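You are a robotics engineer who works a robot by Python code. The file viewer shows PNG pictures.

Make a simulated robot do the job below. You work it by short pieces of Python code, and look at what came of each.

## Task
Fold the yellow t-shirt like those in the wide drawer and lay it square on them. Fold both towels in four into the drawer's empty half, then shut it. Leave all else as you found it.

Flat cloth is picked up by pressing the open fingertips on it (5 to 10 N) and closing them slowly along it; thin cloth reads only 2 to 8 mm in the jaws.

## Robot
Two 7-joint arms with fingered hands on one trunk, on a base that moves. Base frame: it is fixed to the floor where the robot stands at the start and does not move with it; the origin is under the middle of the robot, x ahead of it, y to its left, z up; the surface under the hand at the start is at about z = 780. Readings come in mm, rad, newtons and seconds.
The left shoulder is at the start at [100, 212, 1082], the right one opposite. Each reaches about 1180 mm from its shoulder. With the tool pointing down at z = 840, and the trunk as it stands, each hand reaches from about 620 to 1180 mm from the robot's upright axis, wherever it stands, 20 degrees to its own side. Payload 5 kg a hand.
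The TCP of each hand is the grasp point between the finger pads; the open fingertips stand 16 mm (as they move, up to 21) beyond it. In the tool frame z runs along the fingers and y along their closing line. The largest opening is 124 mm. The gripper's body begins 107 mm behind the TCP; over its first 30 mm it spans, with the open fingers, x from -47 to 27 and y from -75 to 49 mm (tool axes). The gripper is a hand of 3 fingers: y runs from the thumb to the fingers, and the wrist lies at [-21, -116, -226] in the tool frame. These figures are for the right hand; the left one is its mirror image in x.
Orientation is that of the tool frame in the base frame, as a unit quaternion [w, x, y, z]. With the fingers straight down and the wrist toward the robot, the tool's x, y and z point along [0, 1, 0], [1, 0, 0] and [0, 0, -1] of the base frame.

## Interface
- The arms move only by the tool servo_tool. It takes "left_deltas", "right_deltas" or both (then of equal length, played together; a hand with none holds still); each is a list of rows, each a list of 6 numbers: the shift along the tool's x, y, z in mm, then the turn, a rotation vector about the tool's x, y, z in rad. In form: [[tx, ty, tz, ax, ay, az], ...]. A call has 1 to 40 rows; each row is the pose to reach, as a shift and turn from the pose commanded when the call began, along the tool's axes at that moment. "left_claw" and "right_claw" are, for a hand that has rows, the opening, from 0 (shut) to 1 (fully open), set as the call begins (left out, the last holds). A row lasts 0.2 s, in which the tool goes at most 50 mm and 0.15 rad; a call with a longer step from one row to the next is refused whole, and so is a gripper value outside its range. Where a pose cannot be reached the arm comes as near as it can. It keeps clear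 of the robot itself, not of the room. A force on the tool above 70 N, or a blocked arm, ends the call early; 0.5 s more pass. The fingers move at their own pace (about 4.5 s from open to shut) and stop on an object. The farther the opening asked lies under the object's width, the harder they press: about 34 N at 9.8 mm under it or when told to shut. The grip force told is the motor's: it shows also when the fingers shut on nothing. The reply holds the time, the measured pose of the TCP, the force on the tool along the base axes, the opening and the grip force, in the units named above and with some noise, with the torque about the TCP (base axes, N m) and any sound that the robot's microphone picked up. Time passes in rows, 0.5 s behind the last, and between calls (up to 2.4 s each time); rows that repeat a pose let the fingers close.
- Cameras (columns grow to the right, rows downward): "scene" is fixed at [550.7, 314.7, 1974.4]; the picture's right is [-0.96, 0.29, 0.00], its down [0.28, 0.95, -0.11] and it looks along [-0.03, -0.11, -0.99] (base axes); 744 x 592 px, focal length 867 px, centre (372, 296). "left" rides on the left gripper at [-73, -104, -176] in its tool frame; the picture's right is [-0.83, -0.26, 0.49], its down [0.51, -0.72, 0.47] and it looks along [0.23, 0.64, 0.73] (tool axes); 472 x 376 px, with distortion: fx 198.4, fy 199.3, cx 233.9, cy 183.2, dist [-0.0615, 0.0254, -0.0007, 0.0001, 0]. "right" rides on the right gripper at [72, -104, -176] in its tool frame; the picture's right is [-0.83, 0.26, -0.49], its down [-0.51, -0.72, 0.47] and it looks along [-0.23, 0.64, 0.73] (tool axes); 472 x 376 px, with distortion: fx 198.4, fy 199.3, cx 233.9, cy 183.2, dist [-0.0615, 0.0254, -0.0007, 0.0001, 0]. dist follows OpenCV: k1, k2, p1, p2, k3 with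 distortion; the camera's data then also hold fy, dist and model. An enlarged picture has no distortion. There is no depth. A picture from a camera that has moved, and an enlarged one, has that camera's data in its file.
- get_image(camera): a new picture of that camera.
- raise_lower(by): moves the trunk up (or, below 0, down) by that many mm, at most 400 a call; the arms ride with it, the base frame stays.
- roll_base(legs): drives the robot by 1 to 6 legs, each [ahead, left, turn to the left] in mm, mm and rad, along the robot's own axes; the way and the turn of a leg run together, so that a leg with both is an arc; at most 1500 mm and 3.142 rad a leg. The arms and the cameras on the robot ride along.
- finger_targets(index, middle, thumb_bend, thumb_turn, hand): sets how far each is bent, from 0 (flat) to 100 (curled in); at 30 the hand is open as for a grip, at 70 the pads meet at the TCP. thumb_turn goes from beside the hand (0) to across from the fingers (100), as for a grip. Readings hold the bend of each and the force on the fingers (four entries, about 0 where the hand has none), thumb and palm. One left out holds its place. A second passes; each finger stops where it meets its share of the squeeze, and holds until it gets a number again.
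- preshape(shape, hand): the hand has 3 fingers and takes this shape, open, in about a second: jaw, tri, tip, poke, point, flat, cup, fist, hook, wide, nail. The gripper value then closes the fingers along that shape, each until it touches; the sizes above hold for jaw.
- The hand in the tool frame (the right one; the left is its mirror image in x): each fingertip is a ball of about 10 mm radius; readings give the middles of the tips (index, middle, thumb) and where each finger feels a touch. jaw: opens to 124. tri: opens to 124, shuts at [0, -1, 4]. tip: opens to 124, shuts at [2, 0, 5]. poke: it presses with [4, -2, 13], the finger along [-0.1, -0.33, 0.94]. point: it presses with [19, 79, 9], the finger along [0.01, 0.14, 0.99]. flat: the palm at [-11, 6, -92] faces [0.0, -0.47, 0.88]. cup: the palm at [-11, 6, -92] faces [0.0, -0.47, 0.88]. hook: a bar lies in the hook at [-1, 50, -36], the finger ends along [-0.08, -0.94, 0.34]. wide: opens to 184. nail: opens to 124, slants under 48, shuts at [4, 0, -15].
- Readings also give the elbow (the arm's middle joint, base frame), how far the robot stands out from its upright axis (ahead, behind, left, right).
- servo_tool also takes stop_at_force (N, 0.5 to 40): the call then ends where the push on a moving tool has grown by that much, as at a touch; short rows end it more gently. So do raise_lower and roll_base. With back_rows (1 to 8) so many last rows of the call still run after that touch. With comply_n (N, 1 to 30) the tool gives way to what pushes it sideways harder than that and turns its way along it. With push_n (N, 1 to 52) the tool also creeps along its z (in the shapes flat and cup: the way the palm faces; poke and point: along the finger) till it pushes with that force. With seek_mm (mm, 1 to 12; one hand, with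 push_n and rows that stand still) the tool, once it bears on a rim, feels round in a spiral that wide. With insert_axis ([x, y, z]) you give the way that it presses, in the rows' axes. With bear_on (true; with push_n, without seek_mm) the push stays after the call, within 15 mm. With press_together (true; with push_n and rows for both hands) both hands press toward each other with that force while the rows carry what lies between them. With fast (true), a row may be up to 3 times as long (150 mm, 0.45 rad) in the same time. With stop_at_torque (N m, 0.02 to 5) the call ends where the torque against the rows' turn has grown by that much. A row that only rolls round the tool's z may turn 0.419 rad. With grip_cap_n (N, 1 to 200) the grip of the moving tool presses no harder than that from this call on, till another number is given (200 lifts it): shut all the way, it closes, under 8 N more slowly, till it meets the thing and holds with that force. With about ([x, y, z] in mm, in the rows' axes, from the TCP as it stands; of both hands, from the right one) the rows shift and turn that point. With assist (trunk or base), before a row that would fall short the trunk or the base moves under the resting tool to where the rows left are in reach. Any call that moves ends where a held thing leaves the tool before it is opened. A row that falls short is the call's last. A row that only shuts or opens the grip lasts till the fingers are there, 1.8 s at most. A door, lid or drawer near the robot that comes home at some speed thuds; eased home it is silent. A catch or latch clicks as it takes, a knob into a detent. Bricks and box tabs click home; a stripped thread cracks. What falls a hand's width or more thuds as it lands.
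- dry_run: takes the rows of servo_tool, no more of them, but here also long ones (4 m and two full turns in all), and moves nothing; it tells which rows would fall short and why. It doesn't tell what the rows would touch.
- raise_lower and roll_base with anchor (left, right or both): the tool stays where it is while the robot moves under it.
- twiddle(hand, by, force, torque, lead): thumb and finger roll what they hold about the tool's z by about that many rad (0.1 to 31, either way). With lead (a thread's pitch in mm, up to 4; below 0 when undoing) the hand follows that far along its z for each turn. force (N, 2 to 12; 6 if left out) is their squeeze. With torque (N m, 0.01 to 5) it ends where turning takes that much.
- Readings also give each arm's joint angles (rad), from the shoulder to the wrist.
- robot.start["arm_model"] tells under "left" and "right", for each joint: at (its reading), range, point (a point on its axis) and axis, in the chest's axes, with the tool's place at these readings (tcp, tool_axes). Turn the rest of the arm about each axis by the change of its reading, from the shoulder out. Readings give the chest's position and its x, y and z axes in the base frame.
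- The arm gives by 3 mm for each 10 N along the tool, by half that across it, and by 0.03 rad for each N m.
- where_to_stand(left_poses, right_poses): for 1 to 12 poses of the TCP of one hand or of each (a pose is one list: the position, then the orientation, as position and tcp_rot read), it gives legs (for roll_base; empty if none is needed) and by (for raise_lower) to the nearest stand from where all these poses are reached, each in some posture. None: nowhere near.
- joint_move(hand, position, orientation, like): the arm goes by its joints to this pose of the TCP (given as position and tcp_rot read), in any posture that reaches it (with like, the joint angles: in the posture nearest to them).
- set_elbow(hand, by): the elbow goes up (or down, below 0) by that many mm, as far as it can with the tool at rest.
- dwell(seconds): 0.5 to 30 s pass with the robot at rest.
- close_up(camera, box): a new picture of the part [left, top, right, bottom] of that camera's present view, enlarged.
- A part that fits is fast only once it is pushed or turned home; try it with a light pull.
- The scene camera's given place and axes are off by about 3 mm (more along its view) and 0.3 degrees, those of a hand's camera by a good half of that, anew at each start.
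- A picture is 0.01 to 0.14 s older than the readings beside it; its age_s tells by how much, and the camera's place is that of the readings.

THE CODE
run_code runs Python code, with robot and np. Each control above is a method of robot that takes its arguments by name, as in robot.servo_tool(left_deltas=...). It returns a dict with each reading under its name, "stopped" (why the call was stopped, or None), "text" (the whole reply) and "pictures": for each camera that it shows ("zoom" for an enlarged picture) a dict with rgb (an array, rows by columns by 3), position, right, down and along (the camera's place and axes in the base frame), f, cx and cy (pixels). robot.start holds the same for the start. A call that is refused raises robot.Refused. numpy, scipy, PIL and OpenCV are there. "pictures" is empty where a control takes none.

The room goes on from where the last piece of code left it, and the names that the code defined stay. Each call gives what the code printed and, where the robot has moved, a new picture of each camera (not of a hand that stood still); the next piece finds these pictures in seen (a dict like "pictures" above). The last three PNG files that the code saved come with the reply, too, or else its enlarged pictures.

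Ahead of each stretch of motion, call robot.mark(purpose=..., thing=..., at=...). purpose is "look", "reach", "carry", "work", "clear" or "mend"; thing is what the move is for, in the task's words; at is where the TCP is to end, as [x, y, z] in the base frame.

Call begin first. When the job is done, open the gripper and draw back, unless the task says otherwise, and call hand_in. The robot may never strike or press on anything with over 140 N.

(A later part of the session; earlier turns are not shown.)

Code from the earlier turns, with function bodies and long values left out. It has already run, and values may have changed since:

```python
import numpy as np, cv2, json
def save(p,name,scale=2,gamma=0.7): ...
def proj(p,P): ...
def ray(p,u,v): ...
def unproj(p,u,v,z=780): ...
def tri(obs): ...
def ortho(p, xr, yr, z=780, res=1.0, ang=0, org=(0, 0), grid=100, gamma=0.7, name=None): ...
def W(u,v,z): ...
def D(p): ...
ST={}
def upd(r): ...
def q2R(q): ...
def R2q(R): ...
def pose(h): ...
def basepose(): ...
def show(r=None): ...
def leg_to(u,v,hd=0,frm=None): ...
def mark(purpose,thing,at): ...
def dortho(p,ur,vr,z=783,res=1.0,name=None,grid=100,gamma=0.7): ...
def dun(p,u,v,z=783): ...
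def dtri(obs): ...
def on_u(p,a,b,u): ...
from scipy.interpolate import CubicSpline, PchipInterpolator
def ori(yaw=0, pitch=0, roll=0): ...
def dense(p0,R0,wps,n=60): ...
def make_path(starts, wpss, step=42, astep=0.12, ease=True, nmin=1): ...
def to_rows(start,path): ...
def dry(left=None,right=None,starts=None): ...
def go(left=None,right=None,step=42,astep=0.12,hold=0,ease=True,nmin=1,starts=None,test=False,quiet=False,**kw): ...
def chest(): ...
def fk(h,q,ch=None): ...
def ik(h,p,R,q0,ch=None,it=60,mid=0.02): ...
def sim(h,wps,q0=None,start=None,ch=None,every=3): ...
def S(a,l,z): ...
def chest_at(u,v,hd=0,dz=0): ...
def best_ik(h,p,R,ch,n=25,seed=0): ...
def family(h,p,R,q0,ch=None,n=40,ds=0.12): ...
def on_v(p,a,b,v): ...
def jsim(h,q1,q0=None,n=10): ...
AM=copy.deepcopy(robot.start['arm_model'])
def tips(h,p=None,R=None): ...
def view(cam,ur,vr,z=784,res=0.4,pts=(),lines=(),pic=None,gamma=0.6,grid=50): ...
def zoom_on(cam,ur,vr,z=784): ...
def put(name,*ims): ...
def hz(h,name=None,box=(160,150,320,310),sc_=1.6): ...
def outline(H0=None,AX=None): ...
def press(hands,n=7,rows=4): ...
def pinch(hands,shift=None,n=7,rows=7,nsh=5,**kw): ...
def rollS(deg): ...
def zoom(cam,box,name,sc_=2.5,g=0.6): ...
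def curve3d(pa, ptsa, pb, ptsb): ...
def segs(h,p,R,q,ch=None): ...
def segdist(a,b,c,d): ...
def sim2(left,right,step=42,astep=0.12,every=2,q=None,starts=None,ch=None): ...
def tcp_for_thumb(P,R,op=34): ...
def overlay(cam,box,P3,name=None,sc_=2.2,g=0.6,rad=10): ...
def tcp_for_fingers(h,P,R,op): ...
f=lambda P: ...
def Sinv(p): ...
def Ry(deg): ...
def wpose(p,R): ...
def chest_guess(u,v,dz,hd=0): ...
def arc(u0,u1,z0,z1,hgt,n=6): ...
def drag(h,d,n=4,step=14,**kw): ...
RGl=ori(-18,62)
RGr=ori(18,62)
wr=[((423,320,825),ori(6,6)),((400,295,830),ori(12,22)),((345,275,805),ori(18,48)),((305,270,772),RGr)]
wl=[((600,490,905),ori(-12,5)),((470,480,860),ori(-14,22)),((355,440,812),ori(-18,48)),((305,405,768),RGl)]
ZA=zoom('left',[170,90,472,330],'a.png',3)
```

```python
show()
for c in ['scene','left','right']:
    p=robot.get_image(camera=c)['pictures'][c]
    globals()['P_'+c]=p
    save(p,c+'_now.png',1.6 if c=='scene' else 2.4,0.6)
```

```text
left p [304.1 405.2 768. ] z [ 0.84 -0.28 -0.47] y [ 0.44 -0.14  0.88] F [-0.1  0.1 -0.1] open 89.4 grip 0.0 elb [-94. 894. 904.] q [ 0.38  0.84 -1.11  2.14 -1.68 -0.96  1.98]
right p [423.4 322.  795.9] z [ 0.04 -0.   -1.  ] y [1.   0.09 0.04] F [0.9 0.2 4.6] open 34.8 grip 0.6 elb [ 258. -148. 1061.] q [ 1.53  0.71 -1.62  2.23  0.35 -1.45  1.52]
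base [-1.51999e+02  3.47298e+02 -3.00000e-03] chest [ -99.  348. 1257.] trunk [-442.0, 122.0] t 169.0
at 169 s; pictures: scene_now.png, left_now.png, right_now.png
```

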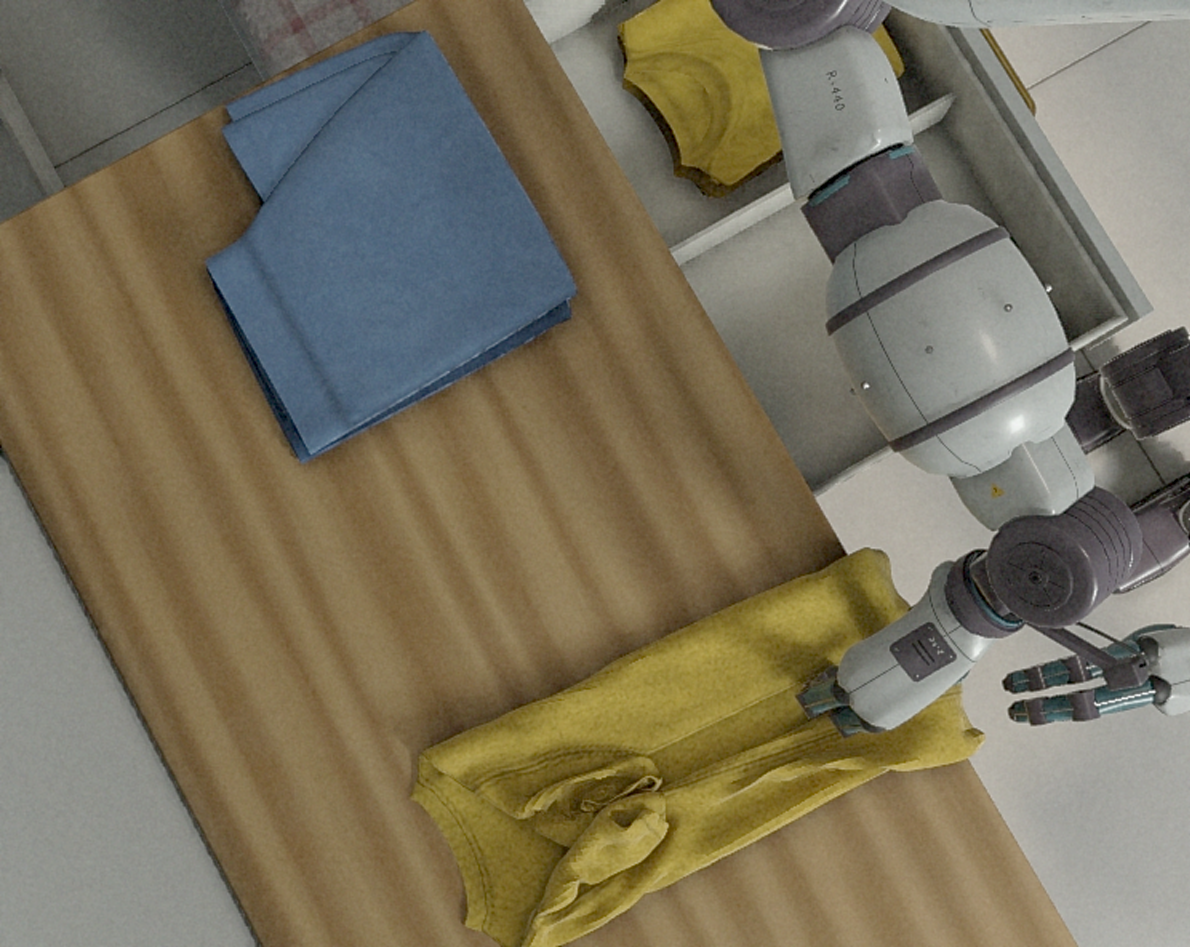

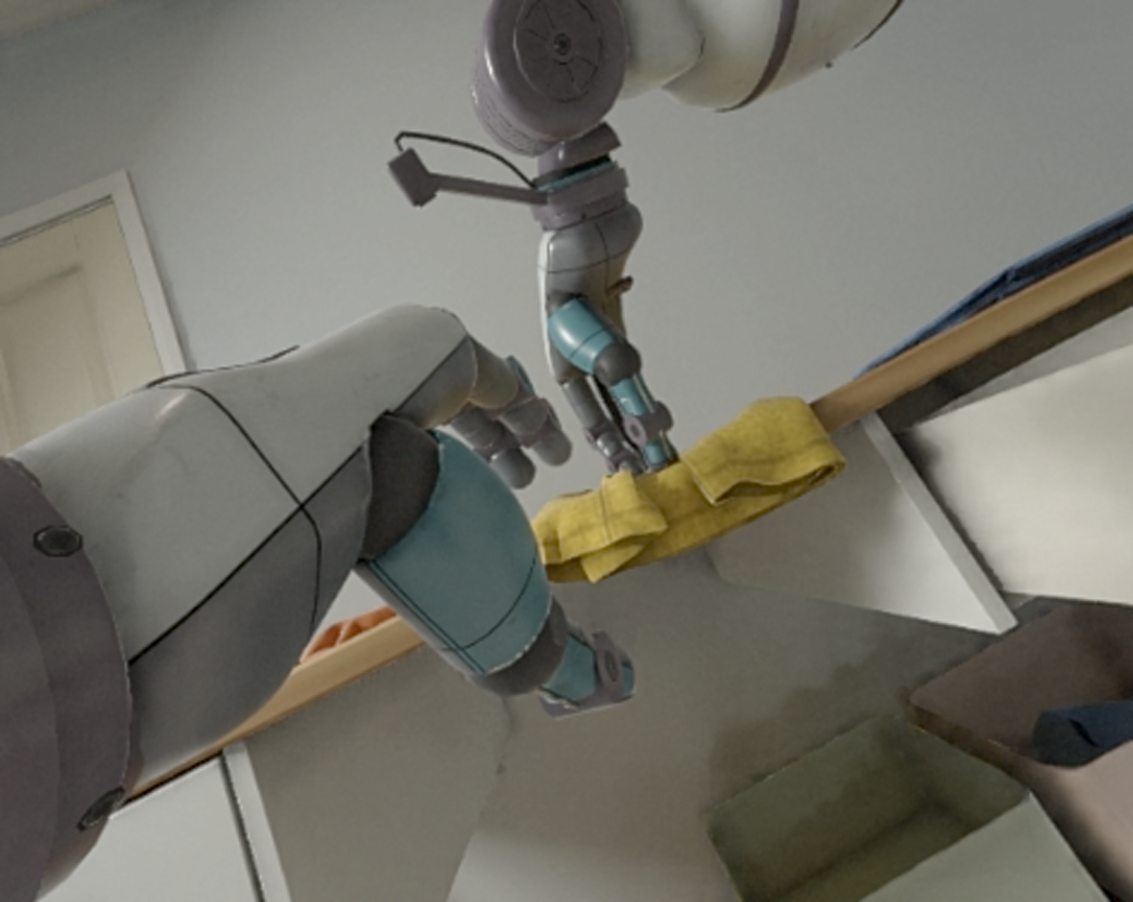

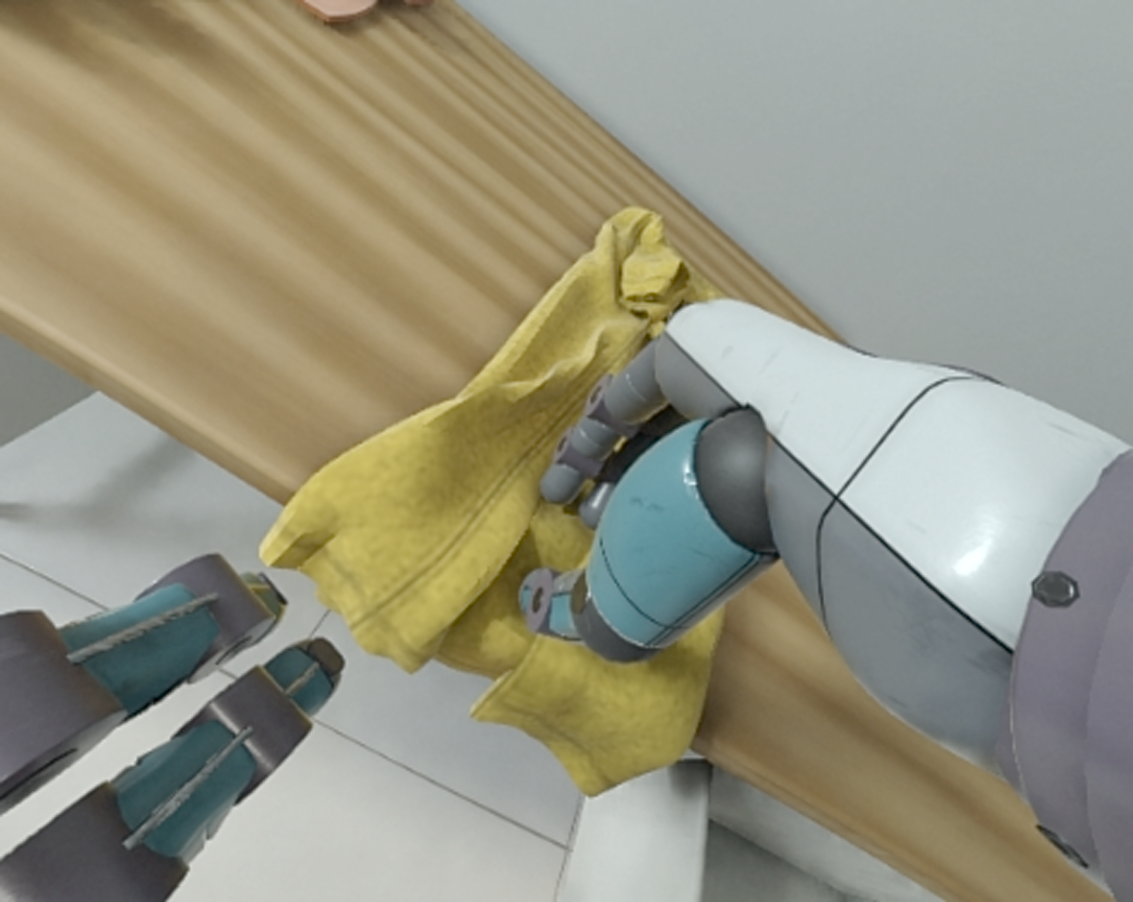

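```python
zl=zoom('left',(205,150,365,270),'zl.png',2.4)
zr=zoom('right',(90,170,320,345),'zr.png',2.4)
print(zl['rgb'].shape,zr['rgb'].shape)
for h in('left','right'): print(h,tips(h).round(1))
```

```text
(376, 472, 3) (376, 472, 3)
left [[330.7 388.9 813.1]
 [337.6 411.8 813.8]
 [282.8 411.6 716.6]]
right [[449.  332.2 792.1]
 [449.2 309.2 793.1]
 [397.3 319.5 791.7]]
at 169 s; pictures: zl.png, zr.png
```

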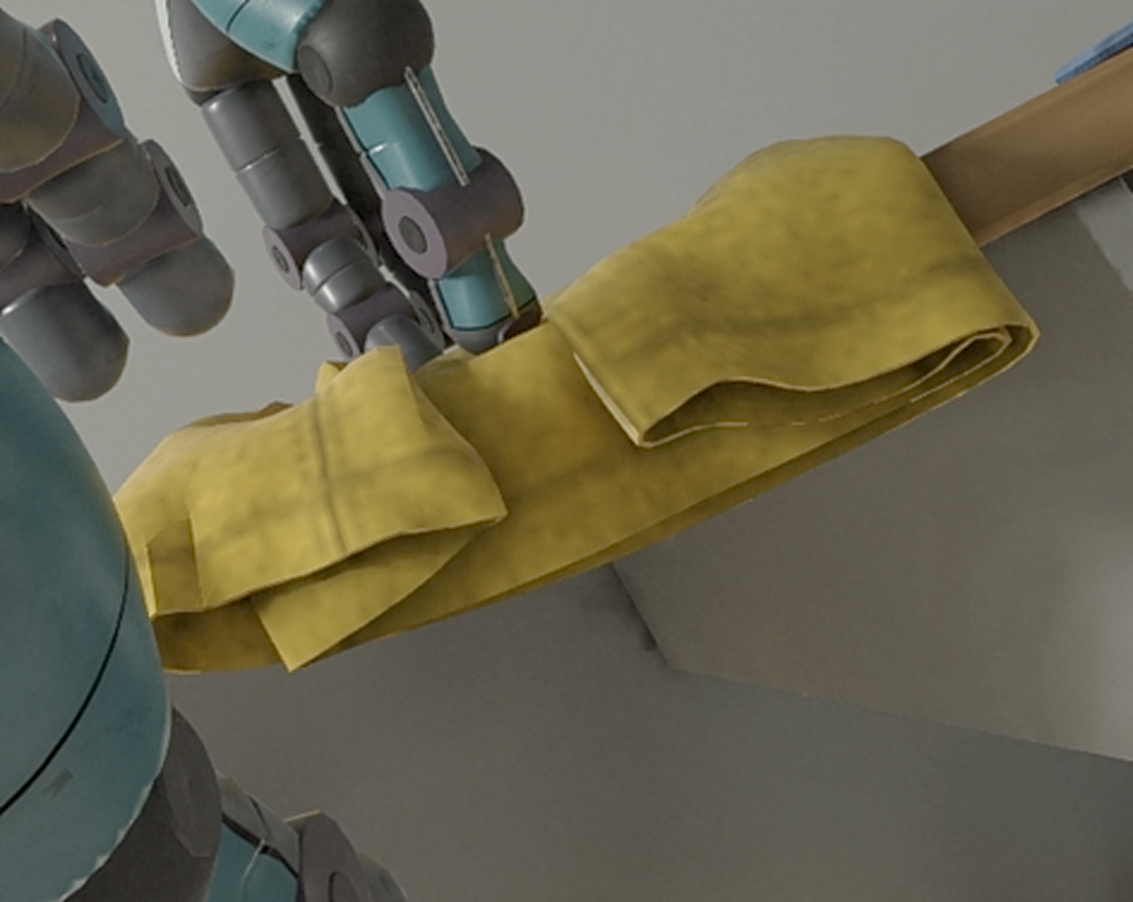

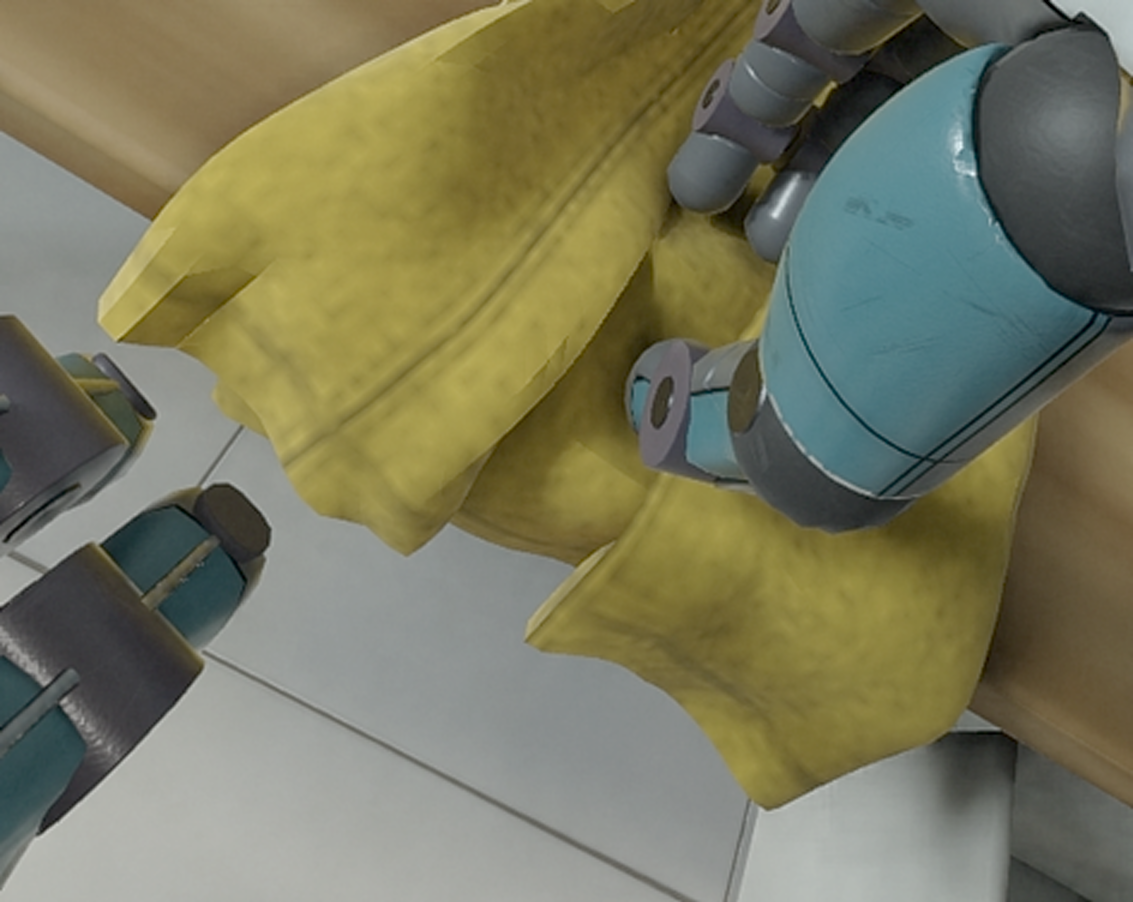

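```python
for n,a,b in [('rflap in',(642,445),(527,640)),('lflap in',(505,517),(408,553)),('r outer',(1038,335),(768,808)),('seam l',(345,552),(285,468))]:
    print(n,dtri([(zl,a[0]/2.4,a[1]/2.4),(zr,b[0]/2.4,b[1]/2.4)]))
for yaw,pit in[(-40,80),(-35,75),(-45,85)]:
    RL=ori(yaw,pit)
    print('---',yaw,pit)
    wl=[(tcp_for_thumb((335,392,708),RL,95),RL),(tcp_for_thumb((398,380,708),RL,95),RL),(tcp_for_thumb((368,380,750),RL,70),RL),(tcp_for_thumb((368,380,783),RL,4),RL)]
    print([w[0].round(0) for w in wl])
    q=sim2(wl,None,every=2)
    print(q['left'].round(2))
```

```text
rflap in (array([355. , 317.6, 748.6]), [array([ 3.5, -3.1]), array([-3.1, -2.9])])
lflap in (array([358.1, 348.2, 748.4]), [array([ 2.2, -1.5]), array([-1.9, -1.5])])
r outer (array([352.6, 240.5, 732. ]), [array([ 2.8, -3.3]), array([-2.5, -2.9])])
seam l (array([358.5, 379.1, 756.7]), [array([ 1.6, -0.9]), array([-1.5, -1. ])])
--- -40 80
[array([341., 387., 766.]), array([404., 375., 766.]), array([372., 377., 796.]), array([367., 380., 796.])]
0 gap 66  l err0 j4:0.40 elb[-86 899 909] r err0 j4:0.29 elb[ 255 -148 1056]
2 gap 53  l err0 j4:0.52 elb[-45 907 918] r err0 j4:0.29 elb[ 249 -148 1046]
4 gap 19  l err0 j7:0.33 elb[ 11 896 918] r err0 j4:0.29 elb[ 243 -148 1037]
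5 gap -9  l err0 j7:0.30 elb[ 37 884 914] r err0 j4:0.29 elb[ 241 -148 1033]
6 gap -11  l err0 j7:0.35 elb[ 35 896 925] r err0 j4:0.29 elb[ 238 -148 1029]
7 gap 1  l err0 j7:0.38 elb[ 30 905 933] r err0 j4:0.29 elb[ 236 -148 1026]
[ 0.78  0.88 -1.36  1.9  -2.11 -1.01  2.62]
--- -35 75
[array([345., 385., 765.]), array([408., 373., 765.]), array([375., 375., 795.]), array([368., 380., 796.])]
0 gap 65  l err0 j4:0.40 elb[-85 898 907] r err0 j4:0.29 elb[ 255 -148 1056]
2 gap 37  l err0 j4:0.54 elb[-36 901 914] r err0 j4:0.29 elb[ 249 -148 1046]
3 gap 12  l err0 j7:0.48 elb[ -6 894 912] r err0 j4:0.29 elb[ 246 -148 1042]
4 gap -15  l err0 j7:0.46 elb[ 19 882 907] r err0 j4:0.29 elb[ 243 -148 1037]
5 gap -15  l err0 j7:0.52 elb[ 11 895 917] r err0 j4:0.29 elb[ 241 -148 1033]
6 gap -1  l err0 j4:0.54 elb[  6 905 925] r err0 j4:0.29 elb[ 238 -148 1029]
[ 0.69  0.87 -1.27  1.97 -1.98 -0.92  2.46]
--- -45 85
[array([336., 391., 767.]), array([399., 379., 767.]), array([369., 379., 796.]), array([367., 381., 796.])]
0 gap 67  l err0 j4:0.40 elb[-87 900 909] r err0 j4:0.29 elb[ 255 -148 1056]
2 gap 60  l err0 j4:0.52 elb[-50 909 921] r err0 j4:0.29 elb[ 249 -148 1046]
4 gap 44  l err0 j7:0.29 elb[  1 903 923] r err0 j4:0.29 elb[ 243 -148 1037]
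6 gap -3  l err0 j7:0.17 elb[ 55 881 919] r err0 j4:0.29 elb[ 238 -148 1029]
7 gap -8  l err0 j7:0.21 elb[ 57 891 929] r err0 j4:0.29 elb[ 236 -148 1026]
8 gap 2  l err0 j7:0.24 elb[ 54 900 937] r err0 j4:0.29 elb[ 234 -147 1022]
[ 0.86  0.86 -1.44  1.82 -2.2  -1.12  2.76]
at 169 s; pictures: none, as the robot has not moved
```

```python
BOX={'lwall':((50,160,610),(388,178,722)),'front':((31,-367,600),(50,186,750)),'top':((385,-385,758),(978,950,780)),'rwall':((50,-372,610),(388,-355,722))}
def boxd(P,b):
    lo,hi=np.array(b[0]),np.array(b[1]); return np.linalg.norm(np.maximum(0,np.maximum(lo-P,P-hi)),axis=-1)
def clr(Sg,skip=(3,)):
    best=(1e9,None,None)
    for k,(a,b,r) in enumerate(Sg):
        if k in skip: continue
        P=np.array(a)+np.linspace(0,1,25)[:,None]*(np.array(b)-np.array(a))
        for n,bx in BOX.items():
            d=boxd(P,bx).min()-r
            if d<best[0]: best=(d,k,n)
    return best
def sim3(left,right,step=42,astep=0.12,every=2,q=None,starts=None,ch=None):
    st=starts or {h:pose(h) for h in('left','right')}
    wp={'left':left,'right':right}; n=len(left or right); mv=[h for h in wp if wp[h] is not None]
    for h in wp:
        if wp[h] is None: wp[h]=[st[h]]*n
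    path=make_path(st,wp,step,astep); q=dict(q) if q else {h:np.array(ST[h+'_joint angles']) for h in wp}
    for i in range(len(path['left'])):
        Sg={};info='';bad=False
        for h in wp:
            if h in mv: q[h],ep,pts,Sg[h]=segs(h,*path[h][i],q[h],ch)
            else: _,ep,pts,Sg[h]=segs(h,*path[h][i],q[h],ch)
            rg=np.array(AM[h]['range']); mg=np.minimum(q[h]-rg[:,0],rg[:,1]-q[h])-0.03; c=clr(Sg[h])
            if h in mv: info+=' | %s err%.0f j%d:%.2f elb%s clr%.0f(%d %s)'%(h[0],ep,mg.argmin()+1,mg.min(),pts[3].round(0).astype(int),*c); bad|=ep>3 or c[0]<5
        dm=min(segdist(a,b,c,d)-r1-r2 for a,b,r1 in Sg['left'] for c,d,r2 in Sg['right'])
        if i%every==0 or i==len(path['left'])-1 or dm<15 or bad: print(i,'gap %.0f'%dm,info)
    return q
RL=ori(-40,80); RR=ori(0,60)
pl,Rl=pose('left'); pr,Rr=pose('right')
wl=[(pl+[0,2,0],ori(-24,67)),(pl+[5,2,0],ori(-34,75)),(pl+[15,0,-1],RL),(tcp_for_thumb((335,392,708),RL,100),RL)]
wr=[(pr+[0,-3,28],ori(4,8)),(np.array([405,290,835.]),ori(0,36)),(np.array([365,276,810.]),ori(0,54)),(tcp_for_thumb((320,275,712),RR,105),RR)]
q=sim3(wl,wr,every=1)
r=go(left=wl,right=wr,test=True)
st={'left':wl[-1],'right':wr[-1]}
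wl2=[(tcp_for_thumb((396,388,708),RL,100),RL),(tcp_for_thumb((368,388,750),RL,100),RL),(tcp_for_thumb((368,388,783),RL,4),RL)]
wr2=[(tcp_for_thumb((392,275,710),RR,105),RR),(tcp_for_thumb((368,275,750),RR,105),RR),(tcp_for_thumb((368,275,783),RR,4),RR)]
print([w[0].round(0) for w in wr2])
q2=sim3(wl2,wr2,every=1,q=q,starts=st)
```

```text
0 gap 73  | l err0 j4:0.39 elb[-86 901 911] clr106(2 top) | r err0 j4:0.25 elb[ 254 -151 1059] clr74(2 top)
1 gap 79  | l err0 j4:0.43 elb[-74 909 919] clr105(2 top) | r err0 j4:0.21 elb[ 245 -156 1051] clr86(2 top)
2 gap 82  | l err0 j4:0.46 elb[-65 913 923] clr104(2 top) | r err0 j4:0.17 elb[ 231 -160 1036] clr89(2 top)
3 gap 83  | l err0 j4:0.49 elb[-55 915 927] clr102(2 top) | r err0 j4:0.15 elb[ 214 -166 1019] clr89(2 top)
4 gap 78  | l err0 j4:0.52 elb[-44 917 930] clr99(2 top) | r err0 j4:0.15 elb[ 194 -171 1002] clr87(2 top)
5 gap 71  | l err0 j7:0.50 elb[-32 919 933] clr95(2 top) | r err0 j4:0.15 elb[ 172 -174  984] clr85(2 top)
6 gap 67  | l err0 j7:0.43 elb[-21 918 935] clr91(2 top) | r err0 j4:0.18 elb[ 146 -179  966] clr80(2 top)
7 gap 65  | l err0 j7:0.37 elb[ -8 917 935] clr85(2 top) | r err0 j4:0.23 elb[ 114 -180  944] clr69(1 front)
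8 gap 41  | l err0 j7:0.36 elb[  7 909 931] clr70(2 top) | r err0 j4:0.33 elb[  87 -174  923] clr14(1 front)
9 gap 29  | l err0 j7:0.37 elb[ 16 903 927] clr60(2 top) | r err0 j4:0.39 elb[  70 -169  910] clr-10(1 front)
10 rows: every row is in reach
left fingertips at the last pose, as now bent (base frame): [[255.0, 440.0, 820.0], [266.0, 462.0, 820.0], [240.0, 457.0, 712.0]]
right fingertips at the last pose, as now bent (base frame): [[294.0, 358.0, 787.0], [298.0, 335.0, 786.0], [268.0, 344.0, 742.0]]
[array([421., 275., 766.]), array([397., 275., 806.]), array([372., 275., 796.])]
0 gap 28  | l err0 j7:0.35 elb[ 29 900 927] clr42(2 top) | r err0 j4:0.41 elb[  68 -168  908] clr3(1 lwall)
1 gap 26  | l err0 j7:0.32 elb[ 48 892 926] clr11(2 top) | r err0 j4:0.46 elb[  75 -163  907] clr2(1 lwall)
2 gap 25  | l err0 j7:0.36 elb[ 49 901 936] clr20(2 top) | r err0 j4:0.42 elb[  71 -167  908] clr19(1 lwall)
3 gap 26  | l err0 j7:0.40 elb[ 42 912 946] clr46(2 top) | r err0 j4:0.35 elb[  52 -173  906] clr32(1 front)
4 gap 30  | l err0 j7:0.39 elb[ 43 911 945] clr43(2 top) | r err0 j4:0.35 elb[  36 -172  899] clr17(1 front)
at 169 s; pictures: scene
```

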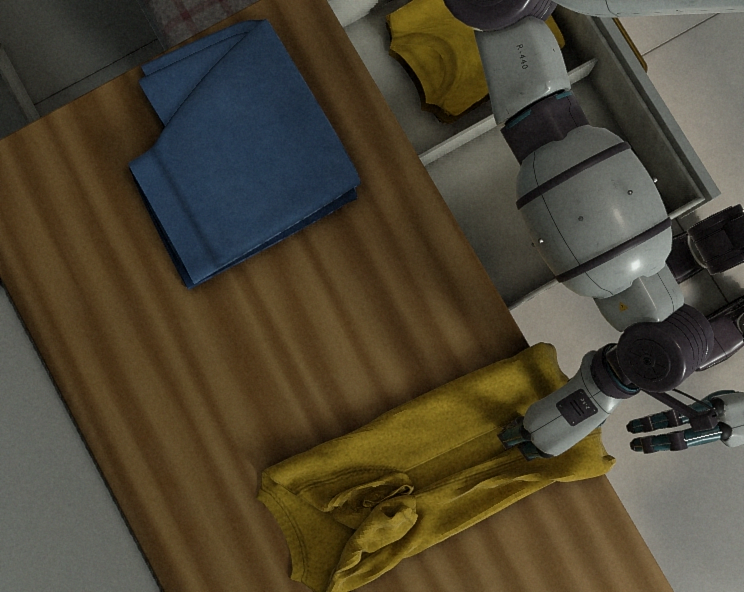

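```python
RL=ori(-40,80); RR=ori(0,58)
wl=[(pl+[0,2,0],ori(-24,67)),(pl+[8,0,0],ori(-34,75)),(tcp_for_thumb((330,394,708),RL,100),RL),(tcp_for_thumb((396,390,708),RL,100),RL)]
wr=[(pr+[0,-3,30],ori(4,8)),(np.array([402,292,840.]),ori(0,36)),(np.array([360,280,822.]),ori(0,54)),(np.array([350,278,795.]),RR)]
q=sim3(wl,wr,every=2)
mark('reach','yellow t-shirt (hem)',wl[-1][0])
r=go(left=wl,right=wr,left_claw=100/124,right_claw=95/124,hold=1)
for h in('left','right'): print(h,tips(h).round(1))
put('a.png',hz('left',box=(150,130,350,300)),hz('right',box=(110,130,310,300)))
```

```text
0 gap 73  | l err0 j4:0.39 elb[-87 901 911] clr106(2 top) | r err0 j4:0.25 elb[ 254 -151 1060] clr74(2 top)
2 gap 82  | l err0 j4:0.46 elb[-66 912 922] clr104(2 top) | r err0 j4:0.17 elb[ 234 -160 1039] clr92(2 top)
4 gap 82  | l err0 j4:0.51 elb[-45 916 928] clr98(2 top) | r err0 j4:0.14 elb[ 200 -169 1005] clr92(2 top)
6 gap 68  | l err0 j7:0.46 elb[-21 914 930] clr87(2 top) | r err0 j4:0.15 elb[ 155 -175  969] clr89(2 top)
8 gap 37  | l err0 j7:0.35 elb[ 14 902 926] clr57(2 top) | r err0 j4:0.24 elb[  99 -178  933] clr51(1 front)
10 gap 39  | l err0 j7:0.30 elb[ 50 890 925] clr1(2 top) | r err0 j4:0.31 elb[  68 -175  914] clr16(1 front)
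stopped: None | sound: []
left p [402.5 385.  768.1] z [ 0.75 -0.63 -0.18] y [ 0.14 -0.12  0.98] F [-0.5  0.3  0.4] open 99.7 grip 0.1 elb [ 25. 885. 912.] q [ 0.74  0.82 -1.25  1.78 -2.2  -0.97  2.75]
right p [349.5 277.9 792.3] z [ 0.85 -0.   -0.53] y [ 0.53 -0.    0.85] F [0.3 0.3 0.5] open 91.8 grip 0.0 elb [ 146. -162.  949.] q [ 1.14  0.74 -1.9   2.19 -1.17 -1.74  1.8 ]
base [-1.51999e+02  3.47298e+02 -3.00000e-03] chest [ -99.  348. 1257.] trunk [-442.0, 122.0] t 171.9
["left joints allow a turn about the tool's z of: [2.967, -4.189]", "right joints allow a turn about the tool's z of: [2.443, -4.712]"]
left [[409.1 368.8 825.3]
 [424.1 387.7 825.3]
 [397.3 389.7 706.7]]
right [[383.7 287.3 837.9]
 [384.1 261.5 837.7]
 [321.4 278.3 741. ]]
at 172 s; pictures: scene, right, left, a.png
```

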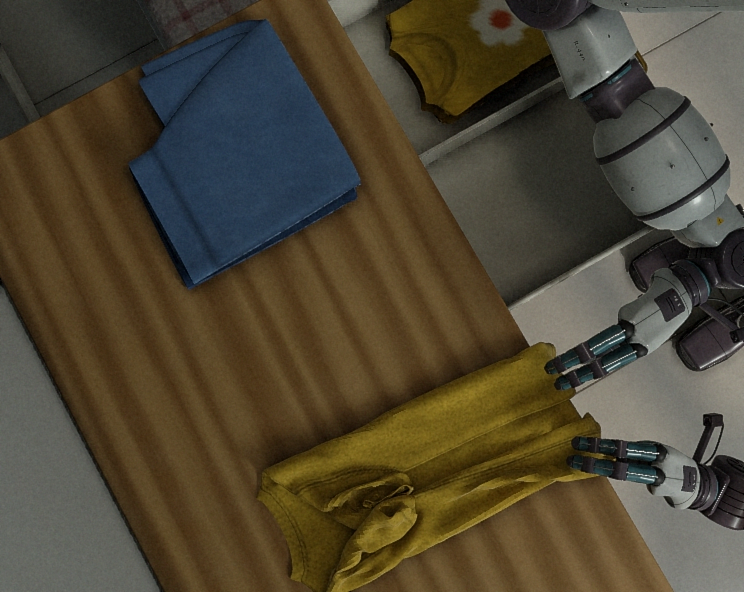

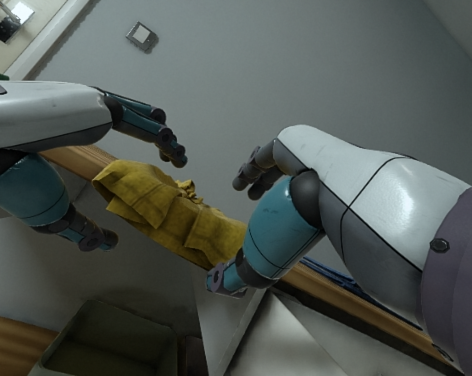

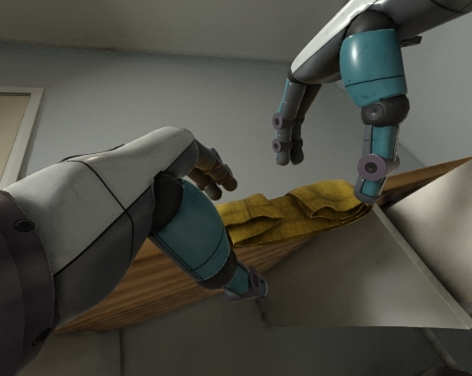

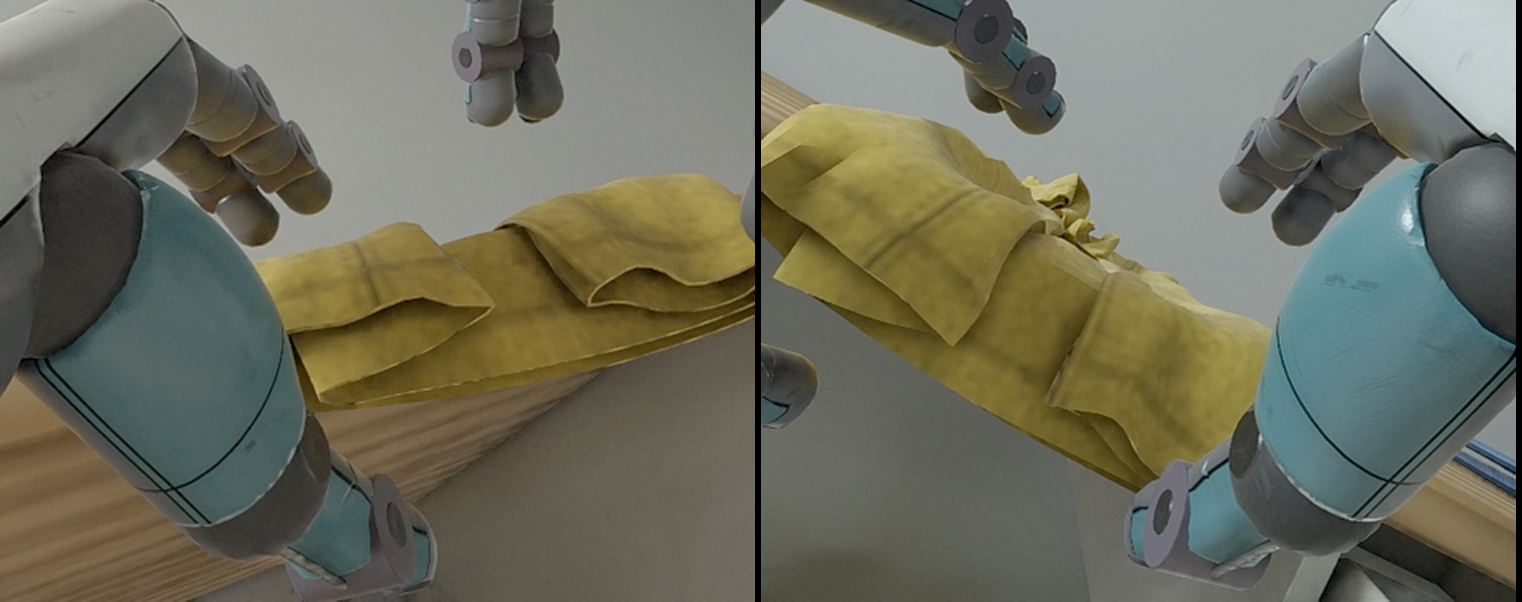

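```python
zl=robot.close_up(camera='left',box=[150,130,350,300])['pictures']['zoom']; zr=robot.close_up(camera='right',box=[110,130,310,300])['pictures']['zoom']
for n,a,b in [('lflap in',(493,307),(191,345)),('rflap in',(588,303),(286,403)),('inner',(320,402),(14,277))]:
    print(n,dtri([(zl,a[0]/1.6,a[1]/1.6),(zr,b[0]/1.6,b[1]/1.6)]))
for u in (365,375,385):
    print(u,[np.round(on_u(zl,x/1.6,y/1.6,u),0) for x,y in[(330,410),(450,398),(600,368),(750,320)]],[np.round(on_u(zr,x/1.6,y/1.6,u),0) for x,y in[(100,335),(240,412),(370,488)]])
z2=zoom('right',(40,120,240,280),'b.png',2.2)
```

```text
lflap in (array([366. , 347.5, 748.8]), [array([-1.3, -0.6]), array([0.2, 1.3])])
rflap in (array([372.9, 312.6, 744.3]), [array([-1.1, -0.5]), array([0.1, 1.1])])
inner (array([375.8, 400.5, 741.4]), [array([-3. , -1.6]), array([0.7, 2.8])])
365 [array([365., 401., 735.]), array([365., 371., 729.]), array([365., 327., 724.]), array([365., 270., 723.])] [array([365., 371., 741.]), array([365., 325., 738.]), array([365., 277., 734.])]
375 [array([375., 398., 738.]), array([375., 366., 731.]), array([375., 319., 726.]), array([375., 259., 725.])] [array([375., 372., 738.]), array([375., 324., 736.]), array([375., 274., 732.])]
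385 [array([385., 395., 740.]), array([385., 361., 733.]), array([385., 311., 728.]), array([385., 247., 726.])] [array([385., 373., 736.]), array([385., 323., 733.]), array([385., 270., 729.])]
at 172 s; pictures: b.png
```

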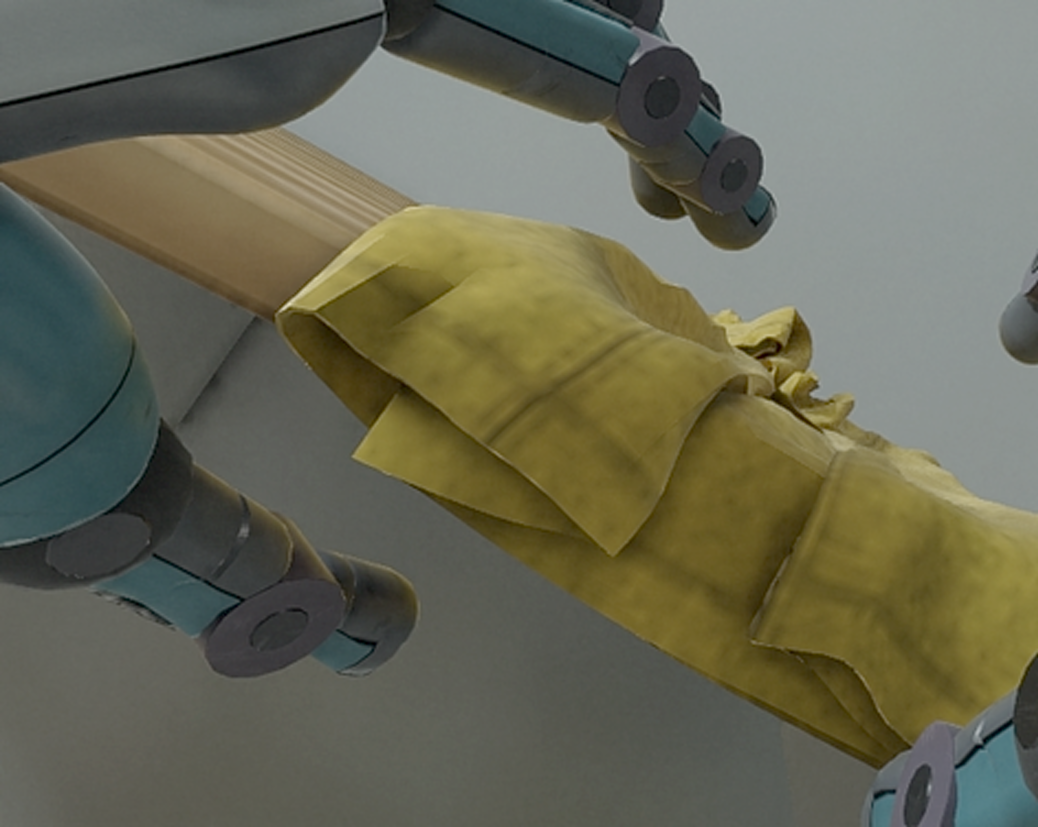

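```python
def scoop_path(h,R,op0,keys,n,rate=27.):
    # keys: [(row,(u,v,z) of thumb tip)]
    k=np.array([a for a,b in keys],float); P=np.array([b for a,b in keys],float); f=PchipInterpolator(k,P)
    return [(tcp_for_thumb(f(min(i,k[-1])),R,max(3,op0-rate*0.2*i)),R) for i in range(1,n+1)]
pl,Rl=pose('left'); t0=tips('left')[2]
print(tcp_for_thumb(t0,Rl,99.7)-pl)
path=scoop_path('left',Rl,99.7,[(0,t0),(3,(401,390,729)),(5,(386,390,735)),(7,(367,390,742)),(10,(357,390,765)),(13,(361,390,783)),(16,(366,390,786))],22)
print(np.array([p for p,R in path]).round(0)[::3])
mark('reach','yellow t-shirt (hem)',path[-1][0])
r=upd(robot.servo_tool(left_deltas=to_rows((pl,Rl),path),left_claw=0)); show(r); print(tips('left').round(1))
z2=zoom('right',(40,110,260,285),'b.png',2.2)
```

```text
[ 0.77779943 -0.52048786 -1.03277318]
[[406. 385. 774.]
 [400. 386. 782.]
 [370. 387. 784.]
 [359. 388. 799.]
 [362. 389. 809.]
 [366. 390. 804.]
 [365. 390. 799.]
 [365. 390. 799.]]
stopped: None | sound: []
left p [365.1 390.8 799.2] z [ 0.75 -0.64 -0.18] y [ 0.14 -0.12  0.98] F [-0.3  0.4  0.1] open 0.0 grip 34.3 elb [  4. 908. 930.] q [ 0.69  0.88 -1.24  1.91 -2.17 -0.96  2.67]
right p [349.8 277.7 792.2] z [ 0.85  0.   -0.53] y [ 0.53 -0.    0.85] F [0.4 0.3 0.4] open 91.8 grip 0.1 elb [ 146. -162.  949.] q [ 1.14  0.74 -1.9   2.19 -1.17 -1.74  1.8 ]
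base [-1.51999e+02  3.47298e+02 -3.00000e-03] chest [ -99.  348. 1257.] trunk [-442.0, 122.0] t 176.6
[[363.9 380.5 802.4]
 [375.1 396.8 798.6]
 [365.2 387.7 783.3]]
at 177 s; pictures: scene, left, b.png
```

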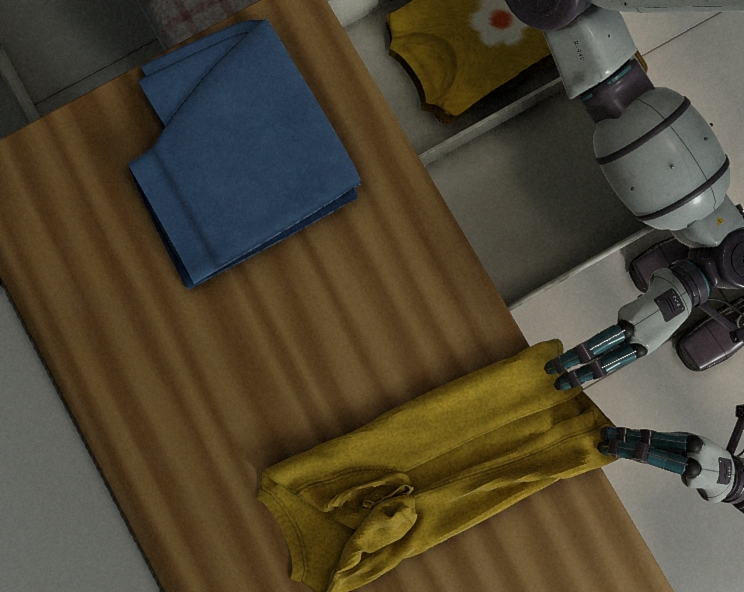

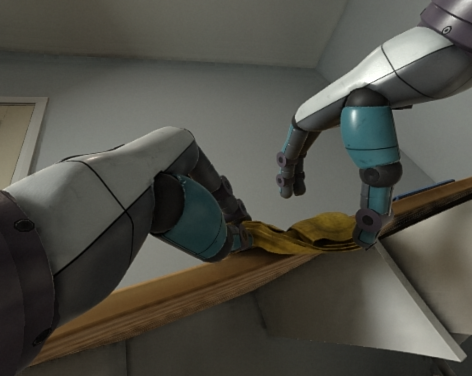

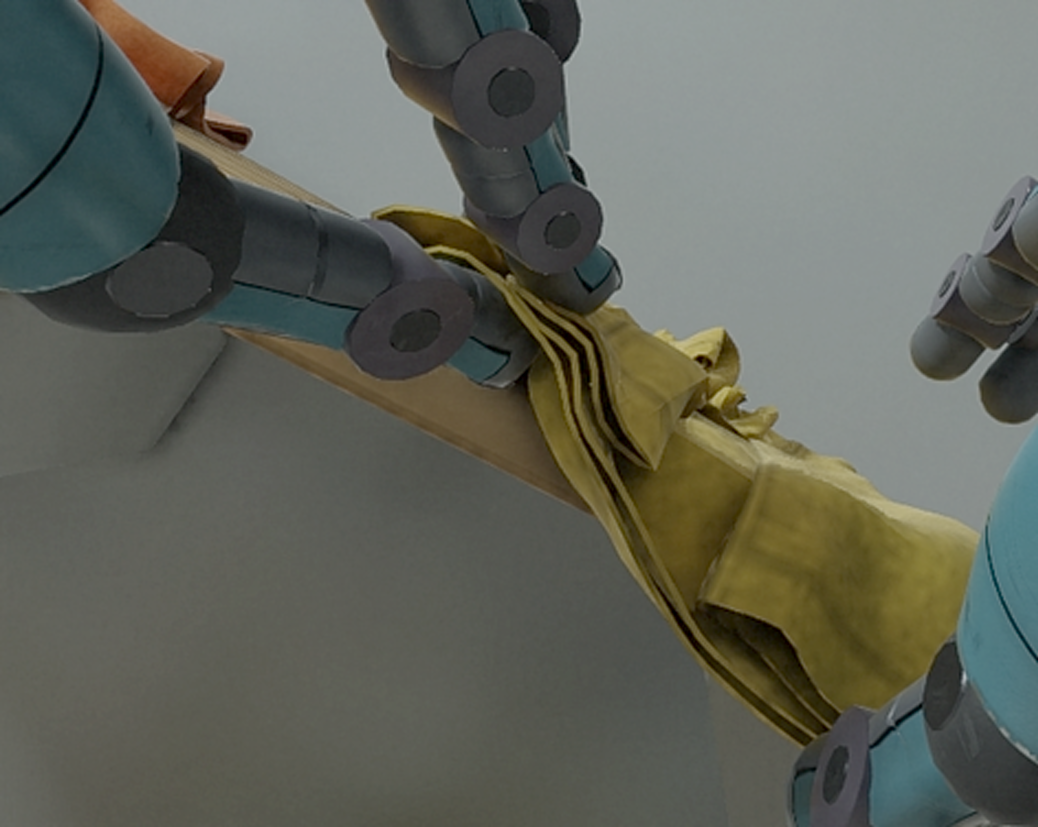

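```python
zl=zoom('left',(220,170,400,310),'a.png',2.2)
print(dtri([(z2,698/2.2,600/2.2),(zl,460/2.2,400/2.2)]))
for u in (350,360,370):
    print(u,[on_u(z2,x/2.2,y/2.2,u) for x,y in[(600,530),(690,660),(800,745)]])
```

```text
(array([364.3, 317.7, 758.4]), [array([-0.7, -9.6]), array([10.7,  5.6])])
350 [array([350., 343., 761.]), array([350., 312., 745.]), array([350., 281., 739.])]
360 [array([360., 343., 759.]), array([360., 310., 743.]), array([360., 277., 736.])]
370 [array([370., 342., 757.]), array([370., 308., 740.]), array([370., 274., 733.])]
at 177 s; pictures: a.png
```

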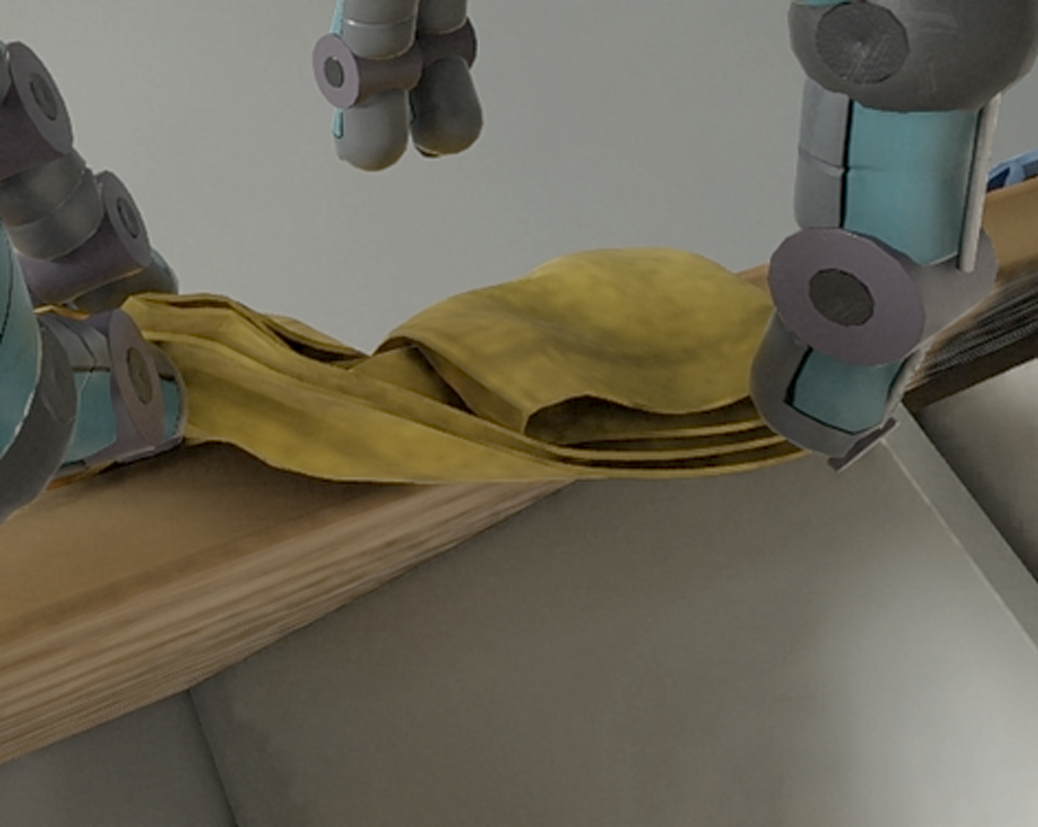

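```python
print(dtri([(z2,698/2.2,600/2.2),(zl,527/2.2,432/2.2)]))
def curveD(pa,ptsa,pb,ptsb,rng=(100,500)):
    B=np.array(ptsb,float); t=np.linspace(0,len(B)-1,400); Bd=np.stack([np.interp(t,np.arange(len(B)),B[:,k]) for k in(0,1)],1); out=[]
    for u,v in ptsa:
        d=ray(pa,u,v); d=d/np.linalg.norm(d); s=np.linspace(*rng,401); P=pa['position']+np.outer(s,d)
        uv=proj(pb,P); dd=np.linalg.norm(uv[:,None]-Bd[None],axis=2).min(1); k=np.nanargmin(dd); out.append((D(P[k]).round(0),round(dd[k],1)))
    return out
print(curveD(z2,np.array([(690,660),(745,705),(800,745)])/2.2,zl,np.array([(430,440),(560,475),(640,478),(720,472),(800,455)])/2.2))
for u in (350,360,370):
    print(u,[on_u(zl,x/2.2,y/2.2,u) for x,y in[(560,475),(640,478),(720,472),(800,455)]])
pr,Rr=pose('right'); t0=tips('right')[2]
wr2=[(tcp_for_thumb((345,274,718),Rr,92),Rr),(tcp_for_thumb((386,272,717),Rr,92),Rr),(tcp_for_thumb((368,272,742),Rr,92),Rr),(tcp_for_thumb((366,272,783),Rr,4),Rr)]
print([w[0].round(0) for w in wr2]); q=sim3(None,wr2,every=1)
```

```text
(array([361.2, 314.5, 753.3]), [array([-0. ,  3.7]), array([-4. , -2.5])])
[(array([362., 310., 742.]), np.float64(0.4)), (array([365., 292., 738.]), np.float64(0.5)), (array([368., 274., 734.]), np.float64(0.2))]
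350 [array([350., 320., 742.]), array([350., 305., 737.]), array([350., 288., 733.]), array([350., 269., 730.])]
360 [array([360., 313., 743.]), array([360., 296., 737.]), array([360., 279., 733.]), array([360., 258., 730.])]
370 [array([370., 305., 743.]), array([370., 288., 738.]), array([370., 269., 733.]), array([370., 248., 730.])]
[array([373., 274., 768.]), array([414., 272., 767.]), array([396., 272., 792.]), array([370., 272., 796.])]
0 gap 33  | r err0 j6:0.36 elb[ 116 -168  934] clr14(1 front)
1 gap 34  | r err0 j4:0.41 elb[ 105 -168  928] clr12(1 lwall)
2 gap 31  | r err0 j4:0.42 elb[ 103 -169  928] clr18(1 lwall)
3 gap 36  | r err0 j4:0.35 elb[  85 -176  925] clr34(1 lwall)
4 gap 35  | r err0 j4:0.33 elb[  68 -178  918] clr27(1 front)
at 177 s; pictures: none, as the robot has not moved
```

```python
mark('reach','yellow t-shirt (hem)',(368,272,796))
r=go(right=[(tcp_for_thumb((345,274,719),Rr,92),Rr),(tcp_for_thumb((389,272,718),Rr,92),Rr)],step=32)
t0=tips('right')[2]; print(t0.round(1))
zl=zoom('left',(220,170,400,310),'a.png',2.2)
```

```text
stopped: None | sound: []
left p [365.5 390.7 798.5] z [ 0.75 -0.64 -0.18] y [ 0.14 -0.12  0.98] F [-0.3  0.3  0.3] open 0.0 grip 33.8 elb [  4. 908. 929.] q [ 0.69  0.88 -1.24  1.91 -2.17 -0.96  2.67]
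right p [417.7 271.8 769. ] z [ 0.85 -0.   -0.53] y [ 0.53 -0.    0.85] F [0.2 0.3 0.4] open 91.8 grip 0.0 elb [ 166. -158.  960.] q [ 1.2   0.74 -1.86  2.07 -1.08 -1.64  1.89]
base [-1.51999e+02  3.47298e+02 -3.00000e-03] chest [ -98.  348. 1257.] trunk [-442.0, 122.0] t 178.3
["right joints allow a turn about the tool's z of: [3.142, -4.887]"]
[389.6 272.2 717.7]
at 179 s; pictures: scene, right, a.png
```

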